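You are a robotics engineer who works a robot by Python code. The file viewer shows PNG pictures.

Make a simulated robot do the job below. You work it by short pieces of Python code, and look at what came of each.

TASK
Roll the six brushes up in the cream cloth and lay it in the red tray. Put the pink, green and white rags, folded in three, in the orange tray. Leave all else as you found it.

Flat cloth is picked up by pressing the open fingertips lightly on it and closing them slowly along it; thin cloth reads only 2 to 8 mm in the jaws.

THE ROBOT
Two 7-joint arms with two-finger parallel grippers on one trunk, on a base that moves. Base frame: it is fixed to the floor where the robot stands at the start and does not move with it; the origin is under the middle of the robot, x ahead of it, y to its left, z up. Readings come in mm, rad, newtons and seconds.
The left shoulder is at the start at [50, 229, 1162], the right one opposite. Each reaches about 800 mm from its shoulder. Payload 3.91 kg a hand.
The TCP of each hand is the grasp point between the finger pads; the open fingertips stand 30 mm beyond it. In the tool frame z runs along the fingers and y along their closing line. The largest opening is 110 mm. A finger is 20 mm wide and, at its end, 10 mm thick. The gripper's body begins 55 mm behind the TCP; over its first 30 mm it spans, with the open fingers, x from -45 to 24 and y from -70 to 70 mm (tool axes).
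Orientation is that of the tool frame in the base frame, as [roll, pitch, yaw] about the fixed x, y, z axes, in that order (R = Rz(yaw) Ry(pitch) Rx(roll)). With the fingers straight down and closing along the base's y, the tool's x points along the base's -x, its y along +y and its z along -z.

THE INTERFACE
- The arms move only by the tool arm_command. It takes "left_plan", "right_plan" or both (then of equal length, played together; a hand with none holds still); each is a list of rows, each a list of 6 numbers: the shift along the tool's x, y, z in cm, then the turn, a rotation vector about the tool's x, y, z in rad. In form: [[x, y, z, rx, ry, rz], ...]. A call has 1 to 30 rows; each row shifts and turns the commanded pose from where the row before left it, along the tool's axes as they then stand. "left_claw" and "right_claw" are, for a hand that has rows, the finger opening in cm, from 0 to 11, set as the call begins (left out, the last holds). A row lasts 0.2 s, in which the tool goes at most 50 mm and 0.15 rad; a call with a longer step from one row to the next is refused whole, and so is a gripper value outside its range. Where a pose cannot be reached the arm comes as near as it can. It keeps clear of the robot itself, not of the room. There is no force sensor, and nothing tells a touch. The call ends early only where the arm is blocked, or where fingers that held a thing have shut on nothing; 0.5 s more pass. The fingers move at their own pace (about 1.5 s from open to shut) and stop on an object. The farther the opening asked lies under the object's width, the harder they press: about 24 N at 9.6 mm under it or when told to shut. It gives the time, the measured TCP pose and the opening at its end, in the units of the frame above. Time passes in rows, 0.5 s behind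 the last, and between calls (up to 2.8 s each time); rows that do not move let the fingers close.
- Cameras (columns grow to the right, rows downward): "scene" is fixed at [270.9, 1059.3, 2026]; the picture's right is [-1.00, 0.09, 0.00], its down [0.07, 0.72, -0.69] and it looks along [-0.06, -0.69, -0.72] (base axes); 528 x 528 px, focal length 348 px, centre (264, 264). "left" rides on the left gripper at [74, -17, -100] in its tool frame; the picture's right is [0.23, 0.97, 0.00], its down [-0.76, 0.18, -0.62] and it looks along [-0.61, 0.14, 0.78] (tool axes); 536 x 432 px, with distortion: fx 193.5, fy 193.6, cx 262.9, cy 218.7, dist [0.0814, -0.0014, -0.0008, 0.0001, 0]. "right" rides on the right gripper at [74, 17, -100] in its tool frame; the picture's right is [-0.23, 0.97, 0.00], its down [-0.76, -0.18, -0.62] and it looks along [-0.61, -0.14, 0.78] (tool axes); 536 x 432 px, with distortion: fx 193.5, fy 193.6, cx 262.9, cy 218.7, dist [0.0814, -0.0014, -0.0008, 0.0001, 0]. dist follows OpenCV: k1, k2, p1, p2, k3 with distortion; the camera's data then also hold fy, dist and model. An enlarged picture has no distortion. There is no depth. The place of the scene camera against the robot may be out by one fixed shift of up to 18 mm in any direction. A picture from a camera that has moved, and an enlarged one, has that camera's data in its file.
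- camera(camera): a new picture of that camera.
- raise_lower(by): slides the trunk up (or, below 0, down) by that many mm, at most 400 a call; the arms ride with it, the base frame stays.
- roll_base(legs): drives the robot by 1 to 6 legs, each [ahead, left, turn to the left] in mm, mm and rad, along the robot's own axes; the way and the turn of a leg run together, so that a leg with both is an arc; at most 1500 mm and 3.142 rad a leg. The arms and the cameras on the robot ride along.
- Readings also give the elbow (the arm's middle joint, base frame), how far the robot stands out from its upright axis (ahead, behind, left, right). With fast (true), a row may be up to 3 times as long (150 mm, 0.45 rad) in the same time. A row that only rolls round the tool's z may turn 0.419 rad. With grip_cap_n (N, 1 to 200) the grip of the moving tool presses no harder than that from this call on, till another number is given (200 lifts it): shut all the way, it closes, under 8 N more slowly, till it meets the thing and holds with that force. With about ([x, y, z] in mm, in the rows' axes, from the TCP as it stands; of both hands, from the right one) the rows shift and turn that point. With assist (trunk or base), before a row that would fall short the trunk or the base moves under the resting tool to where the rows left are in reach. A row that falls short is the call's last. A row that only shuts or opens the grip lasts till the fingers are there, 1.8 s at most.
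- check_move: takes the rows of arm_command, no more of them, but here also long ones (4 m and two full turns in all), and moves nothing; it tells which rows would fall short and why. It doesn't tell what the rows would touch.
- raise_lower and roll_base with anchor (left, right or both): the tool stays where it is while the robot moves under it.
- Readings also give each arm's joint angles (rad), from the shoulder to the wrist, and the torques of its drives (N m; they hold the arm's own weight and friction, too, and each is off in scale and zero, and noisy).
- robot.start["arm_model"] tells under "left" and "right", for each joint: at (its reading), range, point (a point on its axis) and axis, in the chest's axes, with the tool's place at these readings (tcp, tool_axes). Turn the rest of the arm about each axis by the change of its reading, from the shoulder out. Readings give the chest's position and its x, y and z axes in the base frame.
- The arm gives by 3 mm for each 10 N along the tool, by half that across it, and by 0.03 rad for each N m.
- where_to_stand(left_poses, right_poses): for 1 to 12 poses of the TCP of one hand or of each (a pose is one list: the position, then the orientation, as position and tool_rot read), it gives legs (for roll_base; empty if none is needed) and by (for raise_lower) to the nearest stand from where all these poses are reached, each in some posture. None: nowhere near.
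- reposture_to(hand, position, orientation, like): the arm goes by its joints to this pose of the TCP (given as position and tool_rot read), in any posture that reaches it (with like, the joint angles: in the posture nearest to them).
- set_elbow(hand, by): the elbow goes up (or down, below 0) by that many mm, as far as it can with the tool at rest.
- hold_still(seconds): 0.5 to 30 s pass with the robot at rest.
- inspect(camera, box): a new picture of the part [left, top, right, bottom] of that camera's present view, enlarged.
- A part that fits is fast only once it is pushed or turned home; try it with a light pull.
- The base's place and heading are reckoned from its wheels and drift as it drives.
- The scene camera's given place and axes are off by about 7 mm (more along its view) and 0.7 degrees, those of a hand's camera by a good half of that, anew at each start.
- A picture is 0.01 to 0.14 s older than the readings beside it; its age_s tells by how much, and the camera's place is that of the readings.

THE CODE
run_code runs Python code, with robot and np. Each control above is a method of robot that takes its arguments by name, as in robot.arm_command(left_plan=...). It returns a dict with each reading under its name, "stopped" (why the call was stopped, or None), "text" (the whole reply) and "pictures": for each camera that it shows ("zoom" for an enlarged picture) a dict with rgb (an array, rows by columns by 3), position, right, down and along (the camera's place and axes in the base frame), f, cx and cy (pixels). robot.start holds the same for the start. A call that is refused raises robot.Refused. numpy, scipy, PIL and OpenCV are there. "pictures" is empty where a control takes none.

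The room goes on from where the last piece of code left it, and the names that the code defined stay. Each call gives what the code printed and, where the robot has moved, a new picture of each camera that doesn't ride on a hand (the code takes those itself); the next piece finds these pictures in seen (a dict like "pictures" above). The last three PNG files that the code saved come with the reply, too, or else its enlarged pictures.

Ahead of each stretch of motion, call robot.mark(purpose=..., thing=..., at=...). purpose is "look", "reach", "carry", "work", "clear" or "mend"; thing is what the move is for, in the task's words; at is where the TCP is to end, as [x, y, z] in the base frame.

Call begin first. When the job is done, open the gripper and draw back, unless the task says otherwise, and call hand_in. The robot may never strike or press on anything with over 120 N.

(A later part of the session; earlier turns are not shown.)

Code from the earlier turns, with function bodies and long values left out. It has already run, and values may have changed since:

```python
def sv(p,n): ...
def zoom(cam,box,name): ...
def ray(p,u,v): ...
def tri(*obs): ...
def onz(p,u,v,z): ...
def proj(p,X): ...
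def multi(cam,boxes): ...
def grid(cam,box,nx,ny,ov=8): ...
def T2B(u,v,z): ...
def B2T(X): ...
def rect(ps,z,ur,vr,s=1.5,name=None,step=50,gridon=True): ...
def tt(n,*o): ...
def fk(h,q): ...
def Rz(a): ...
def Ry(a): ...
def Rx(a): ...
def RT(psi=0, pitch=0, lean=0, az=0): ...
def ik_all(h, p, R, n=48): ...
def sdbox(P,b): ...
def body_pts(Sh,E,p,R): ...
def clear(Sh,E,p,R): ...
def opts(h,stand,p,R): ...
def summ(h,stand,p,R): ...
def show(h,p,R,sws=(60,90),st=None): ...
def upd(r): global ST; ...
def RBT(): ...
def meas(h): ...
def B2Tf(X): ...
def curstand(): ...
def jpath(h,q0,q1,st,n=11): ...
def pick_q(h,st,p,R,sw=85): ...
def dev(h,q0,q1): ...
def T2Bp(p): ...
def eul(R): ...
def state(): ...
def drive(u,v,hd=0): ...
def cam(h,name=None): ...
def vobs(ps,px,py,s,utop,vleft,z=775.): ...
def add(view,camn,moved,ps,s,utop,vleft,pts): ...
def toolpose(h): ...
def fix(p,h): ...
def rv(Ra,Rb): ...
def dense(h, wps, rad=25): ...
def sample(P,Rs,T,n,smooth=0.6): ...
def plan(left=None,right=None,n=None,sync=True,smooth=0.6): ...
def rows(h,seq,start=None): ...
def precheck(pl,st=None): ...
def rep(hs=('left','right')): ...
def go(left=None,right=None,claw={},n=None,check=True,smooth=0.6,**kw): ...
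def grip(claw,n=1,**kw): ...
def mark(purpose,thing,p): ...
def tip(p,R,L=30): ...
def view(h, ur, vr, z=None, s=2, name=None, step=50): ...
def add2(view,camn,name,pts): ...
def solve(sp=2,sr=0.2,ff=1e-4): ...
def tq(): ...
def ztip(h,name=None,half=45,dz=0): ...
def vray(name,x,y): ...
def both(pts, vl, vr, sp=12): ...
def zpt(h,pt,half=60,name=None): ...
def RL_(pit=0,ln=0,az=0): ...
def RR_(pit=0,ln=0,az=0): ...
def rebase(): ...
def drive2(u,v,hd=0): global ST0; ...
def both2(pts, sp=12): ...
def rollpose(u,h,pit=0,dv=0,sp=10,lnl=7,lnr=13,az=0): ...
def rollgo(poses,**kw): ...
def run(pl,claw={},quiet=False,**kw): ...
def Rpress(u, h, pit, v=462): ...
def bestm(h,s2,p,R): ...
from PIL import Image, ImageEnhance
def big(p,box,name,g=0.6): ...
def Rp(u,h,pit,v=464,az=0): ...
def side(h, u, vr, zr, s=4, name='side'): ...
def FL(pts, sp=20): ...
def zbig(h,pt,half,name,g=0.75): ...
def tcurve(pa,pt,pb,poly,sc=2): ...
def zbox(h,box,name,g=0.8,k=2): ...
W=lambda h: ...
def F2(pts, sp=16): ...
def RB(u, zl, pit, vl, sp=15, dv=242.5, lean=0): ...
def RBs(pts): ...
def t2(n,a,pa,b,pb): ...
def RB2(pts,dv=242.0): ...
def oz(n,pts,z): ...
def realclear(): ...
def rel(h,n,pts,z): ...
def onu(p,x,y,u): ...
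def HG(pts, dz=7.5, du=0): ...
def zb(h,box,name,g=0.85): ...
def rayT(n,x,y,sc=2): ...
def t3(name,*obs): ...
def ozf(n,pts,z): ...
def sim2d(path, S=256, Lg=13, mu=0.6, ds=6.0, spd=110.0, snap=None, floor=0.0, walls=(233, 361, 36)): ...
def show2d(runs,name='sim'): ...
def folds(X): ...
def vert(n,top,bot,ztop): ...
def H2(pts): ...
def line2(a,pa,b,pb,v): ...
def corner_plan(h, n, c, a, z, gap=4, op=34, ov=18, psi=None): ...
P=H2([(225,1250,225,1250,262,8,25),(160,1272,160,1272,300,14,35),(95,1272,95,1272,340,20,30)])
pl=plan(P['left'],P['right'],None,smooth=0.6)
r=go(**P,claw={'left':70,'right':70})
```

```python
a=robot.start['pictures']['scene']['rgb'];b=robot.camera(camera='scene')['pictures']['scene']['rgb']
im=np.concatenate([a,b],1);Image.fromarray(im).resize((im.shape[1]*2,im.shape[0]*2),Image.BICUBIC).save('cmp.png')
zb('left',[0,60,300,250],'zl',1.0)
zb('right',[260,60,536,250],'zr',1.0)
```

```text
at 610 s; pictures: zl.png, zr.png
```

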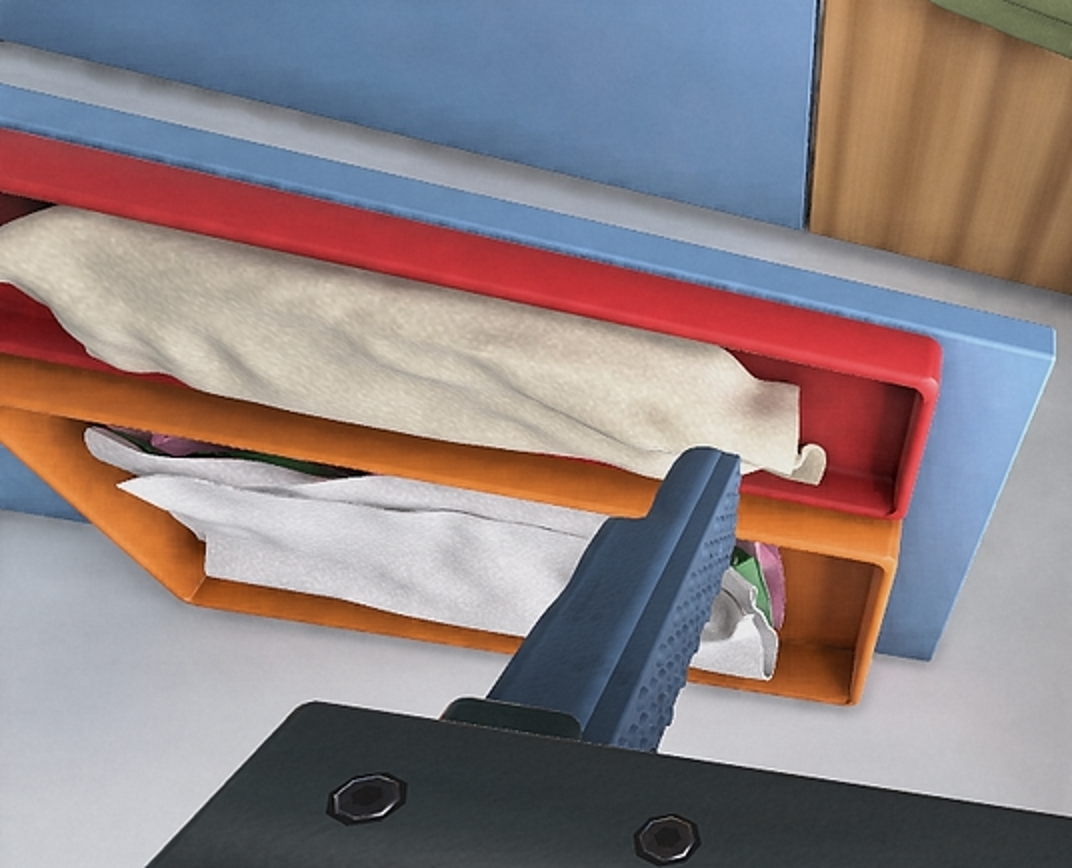

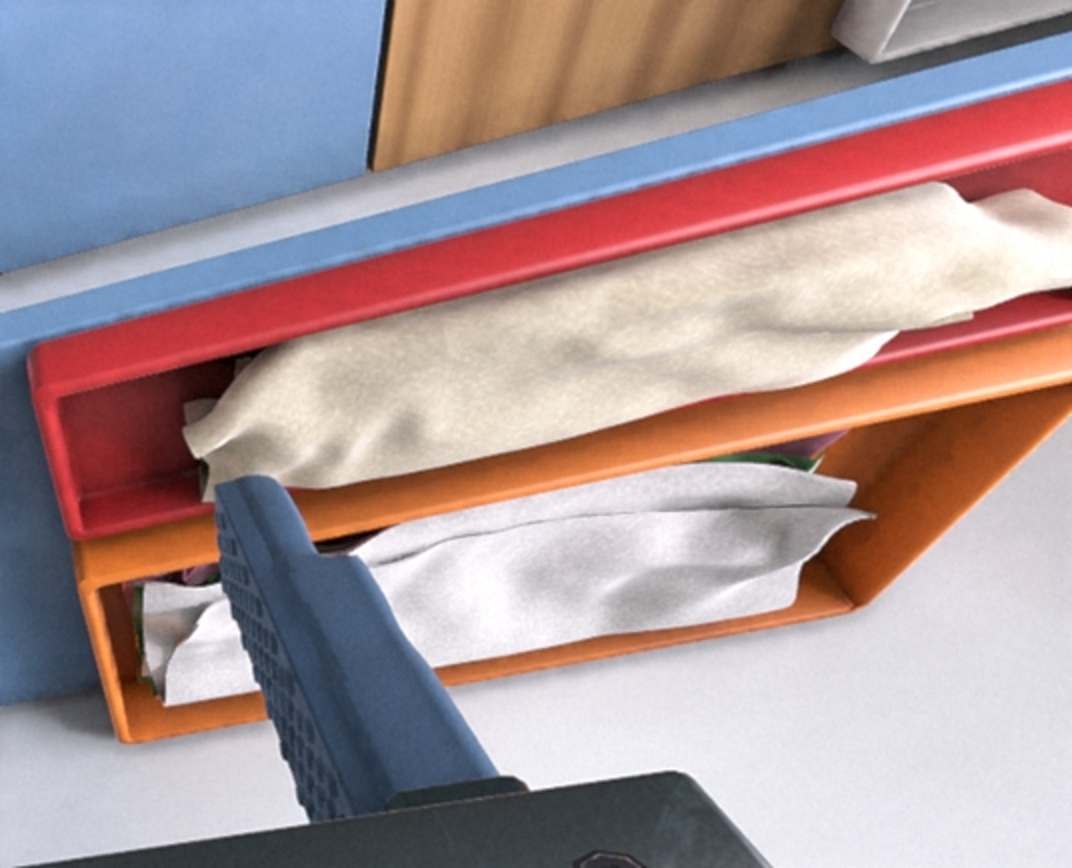

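```python
Image.fromarray(im).resize((int(im.shape[1]*1.8),int(im.shape[0]*1.8)),Image.BICUBIC).save('cmp2.png')
```

```text
at 610 s; pictures: cmp2.png
```

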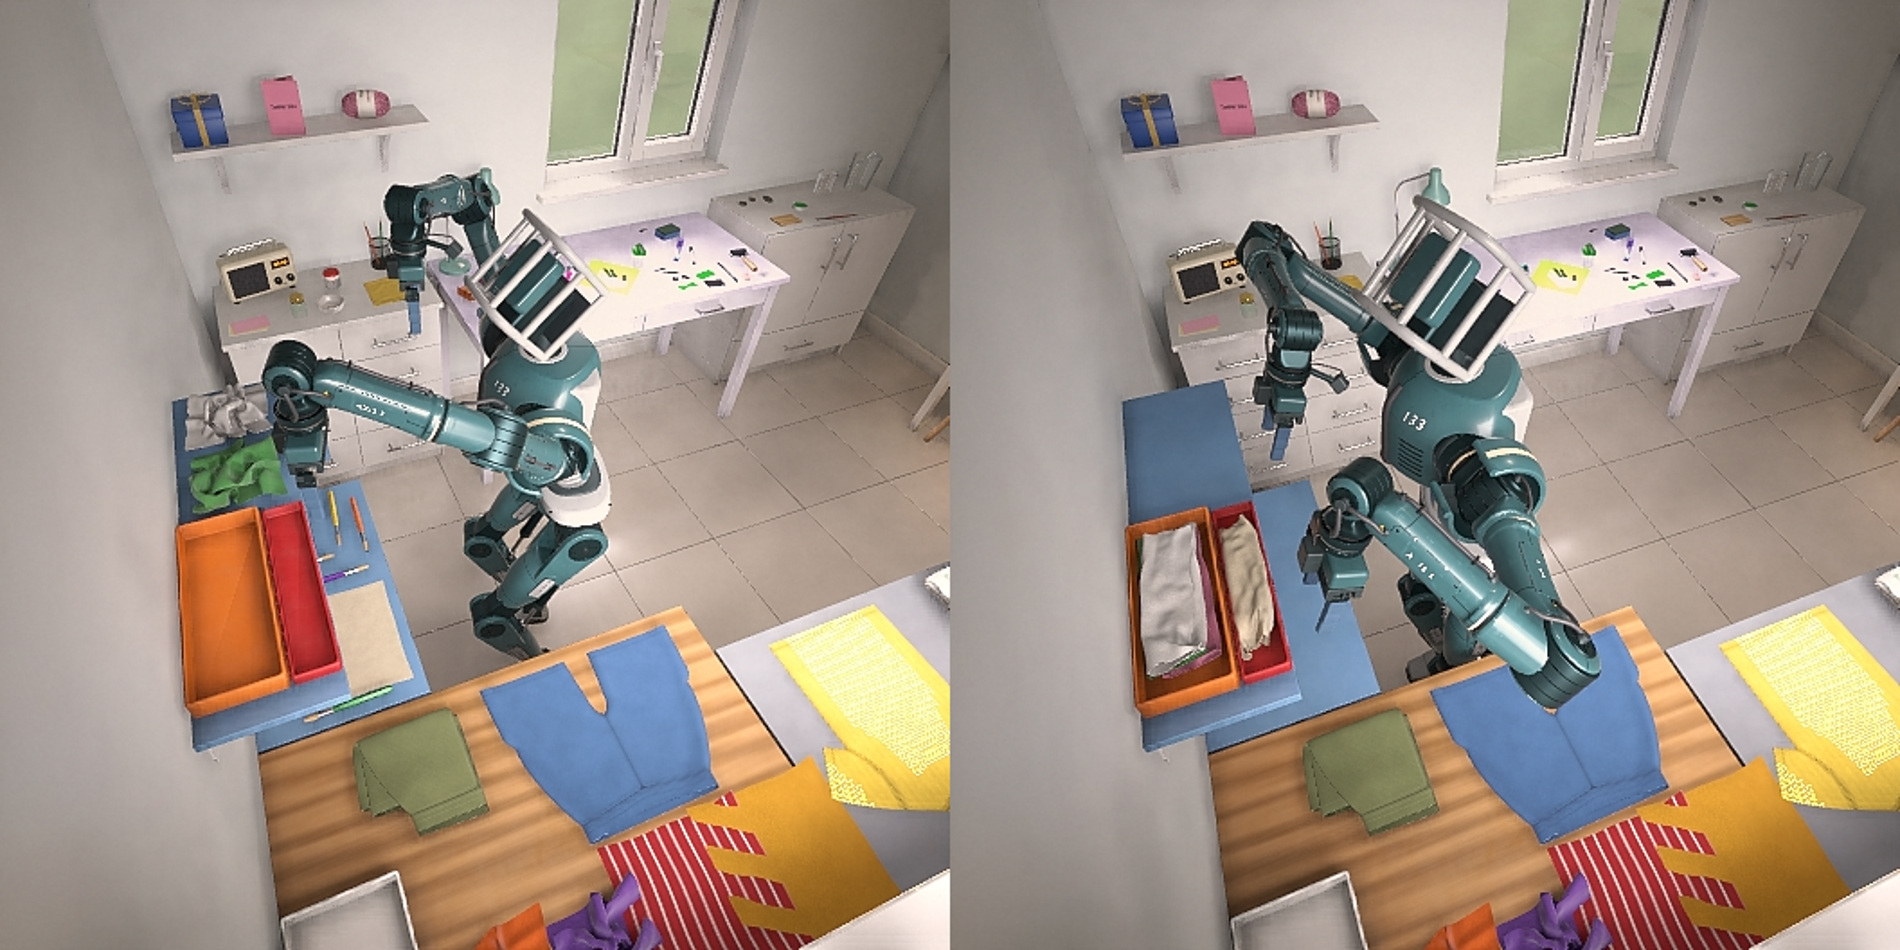

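Request:
hand_in()

```text
Handed in.
```

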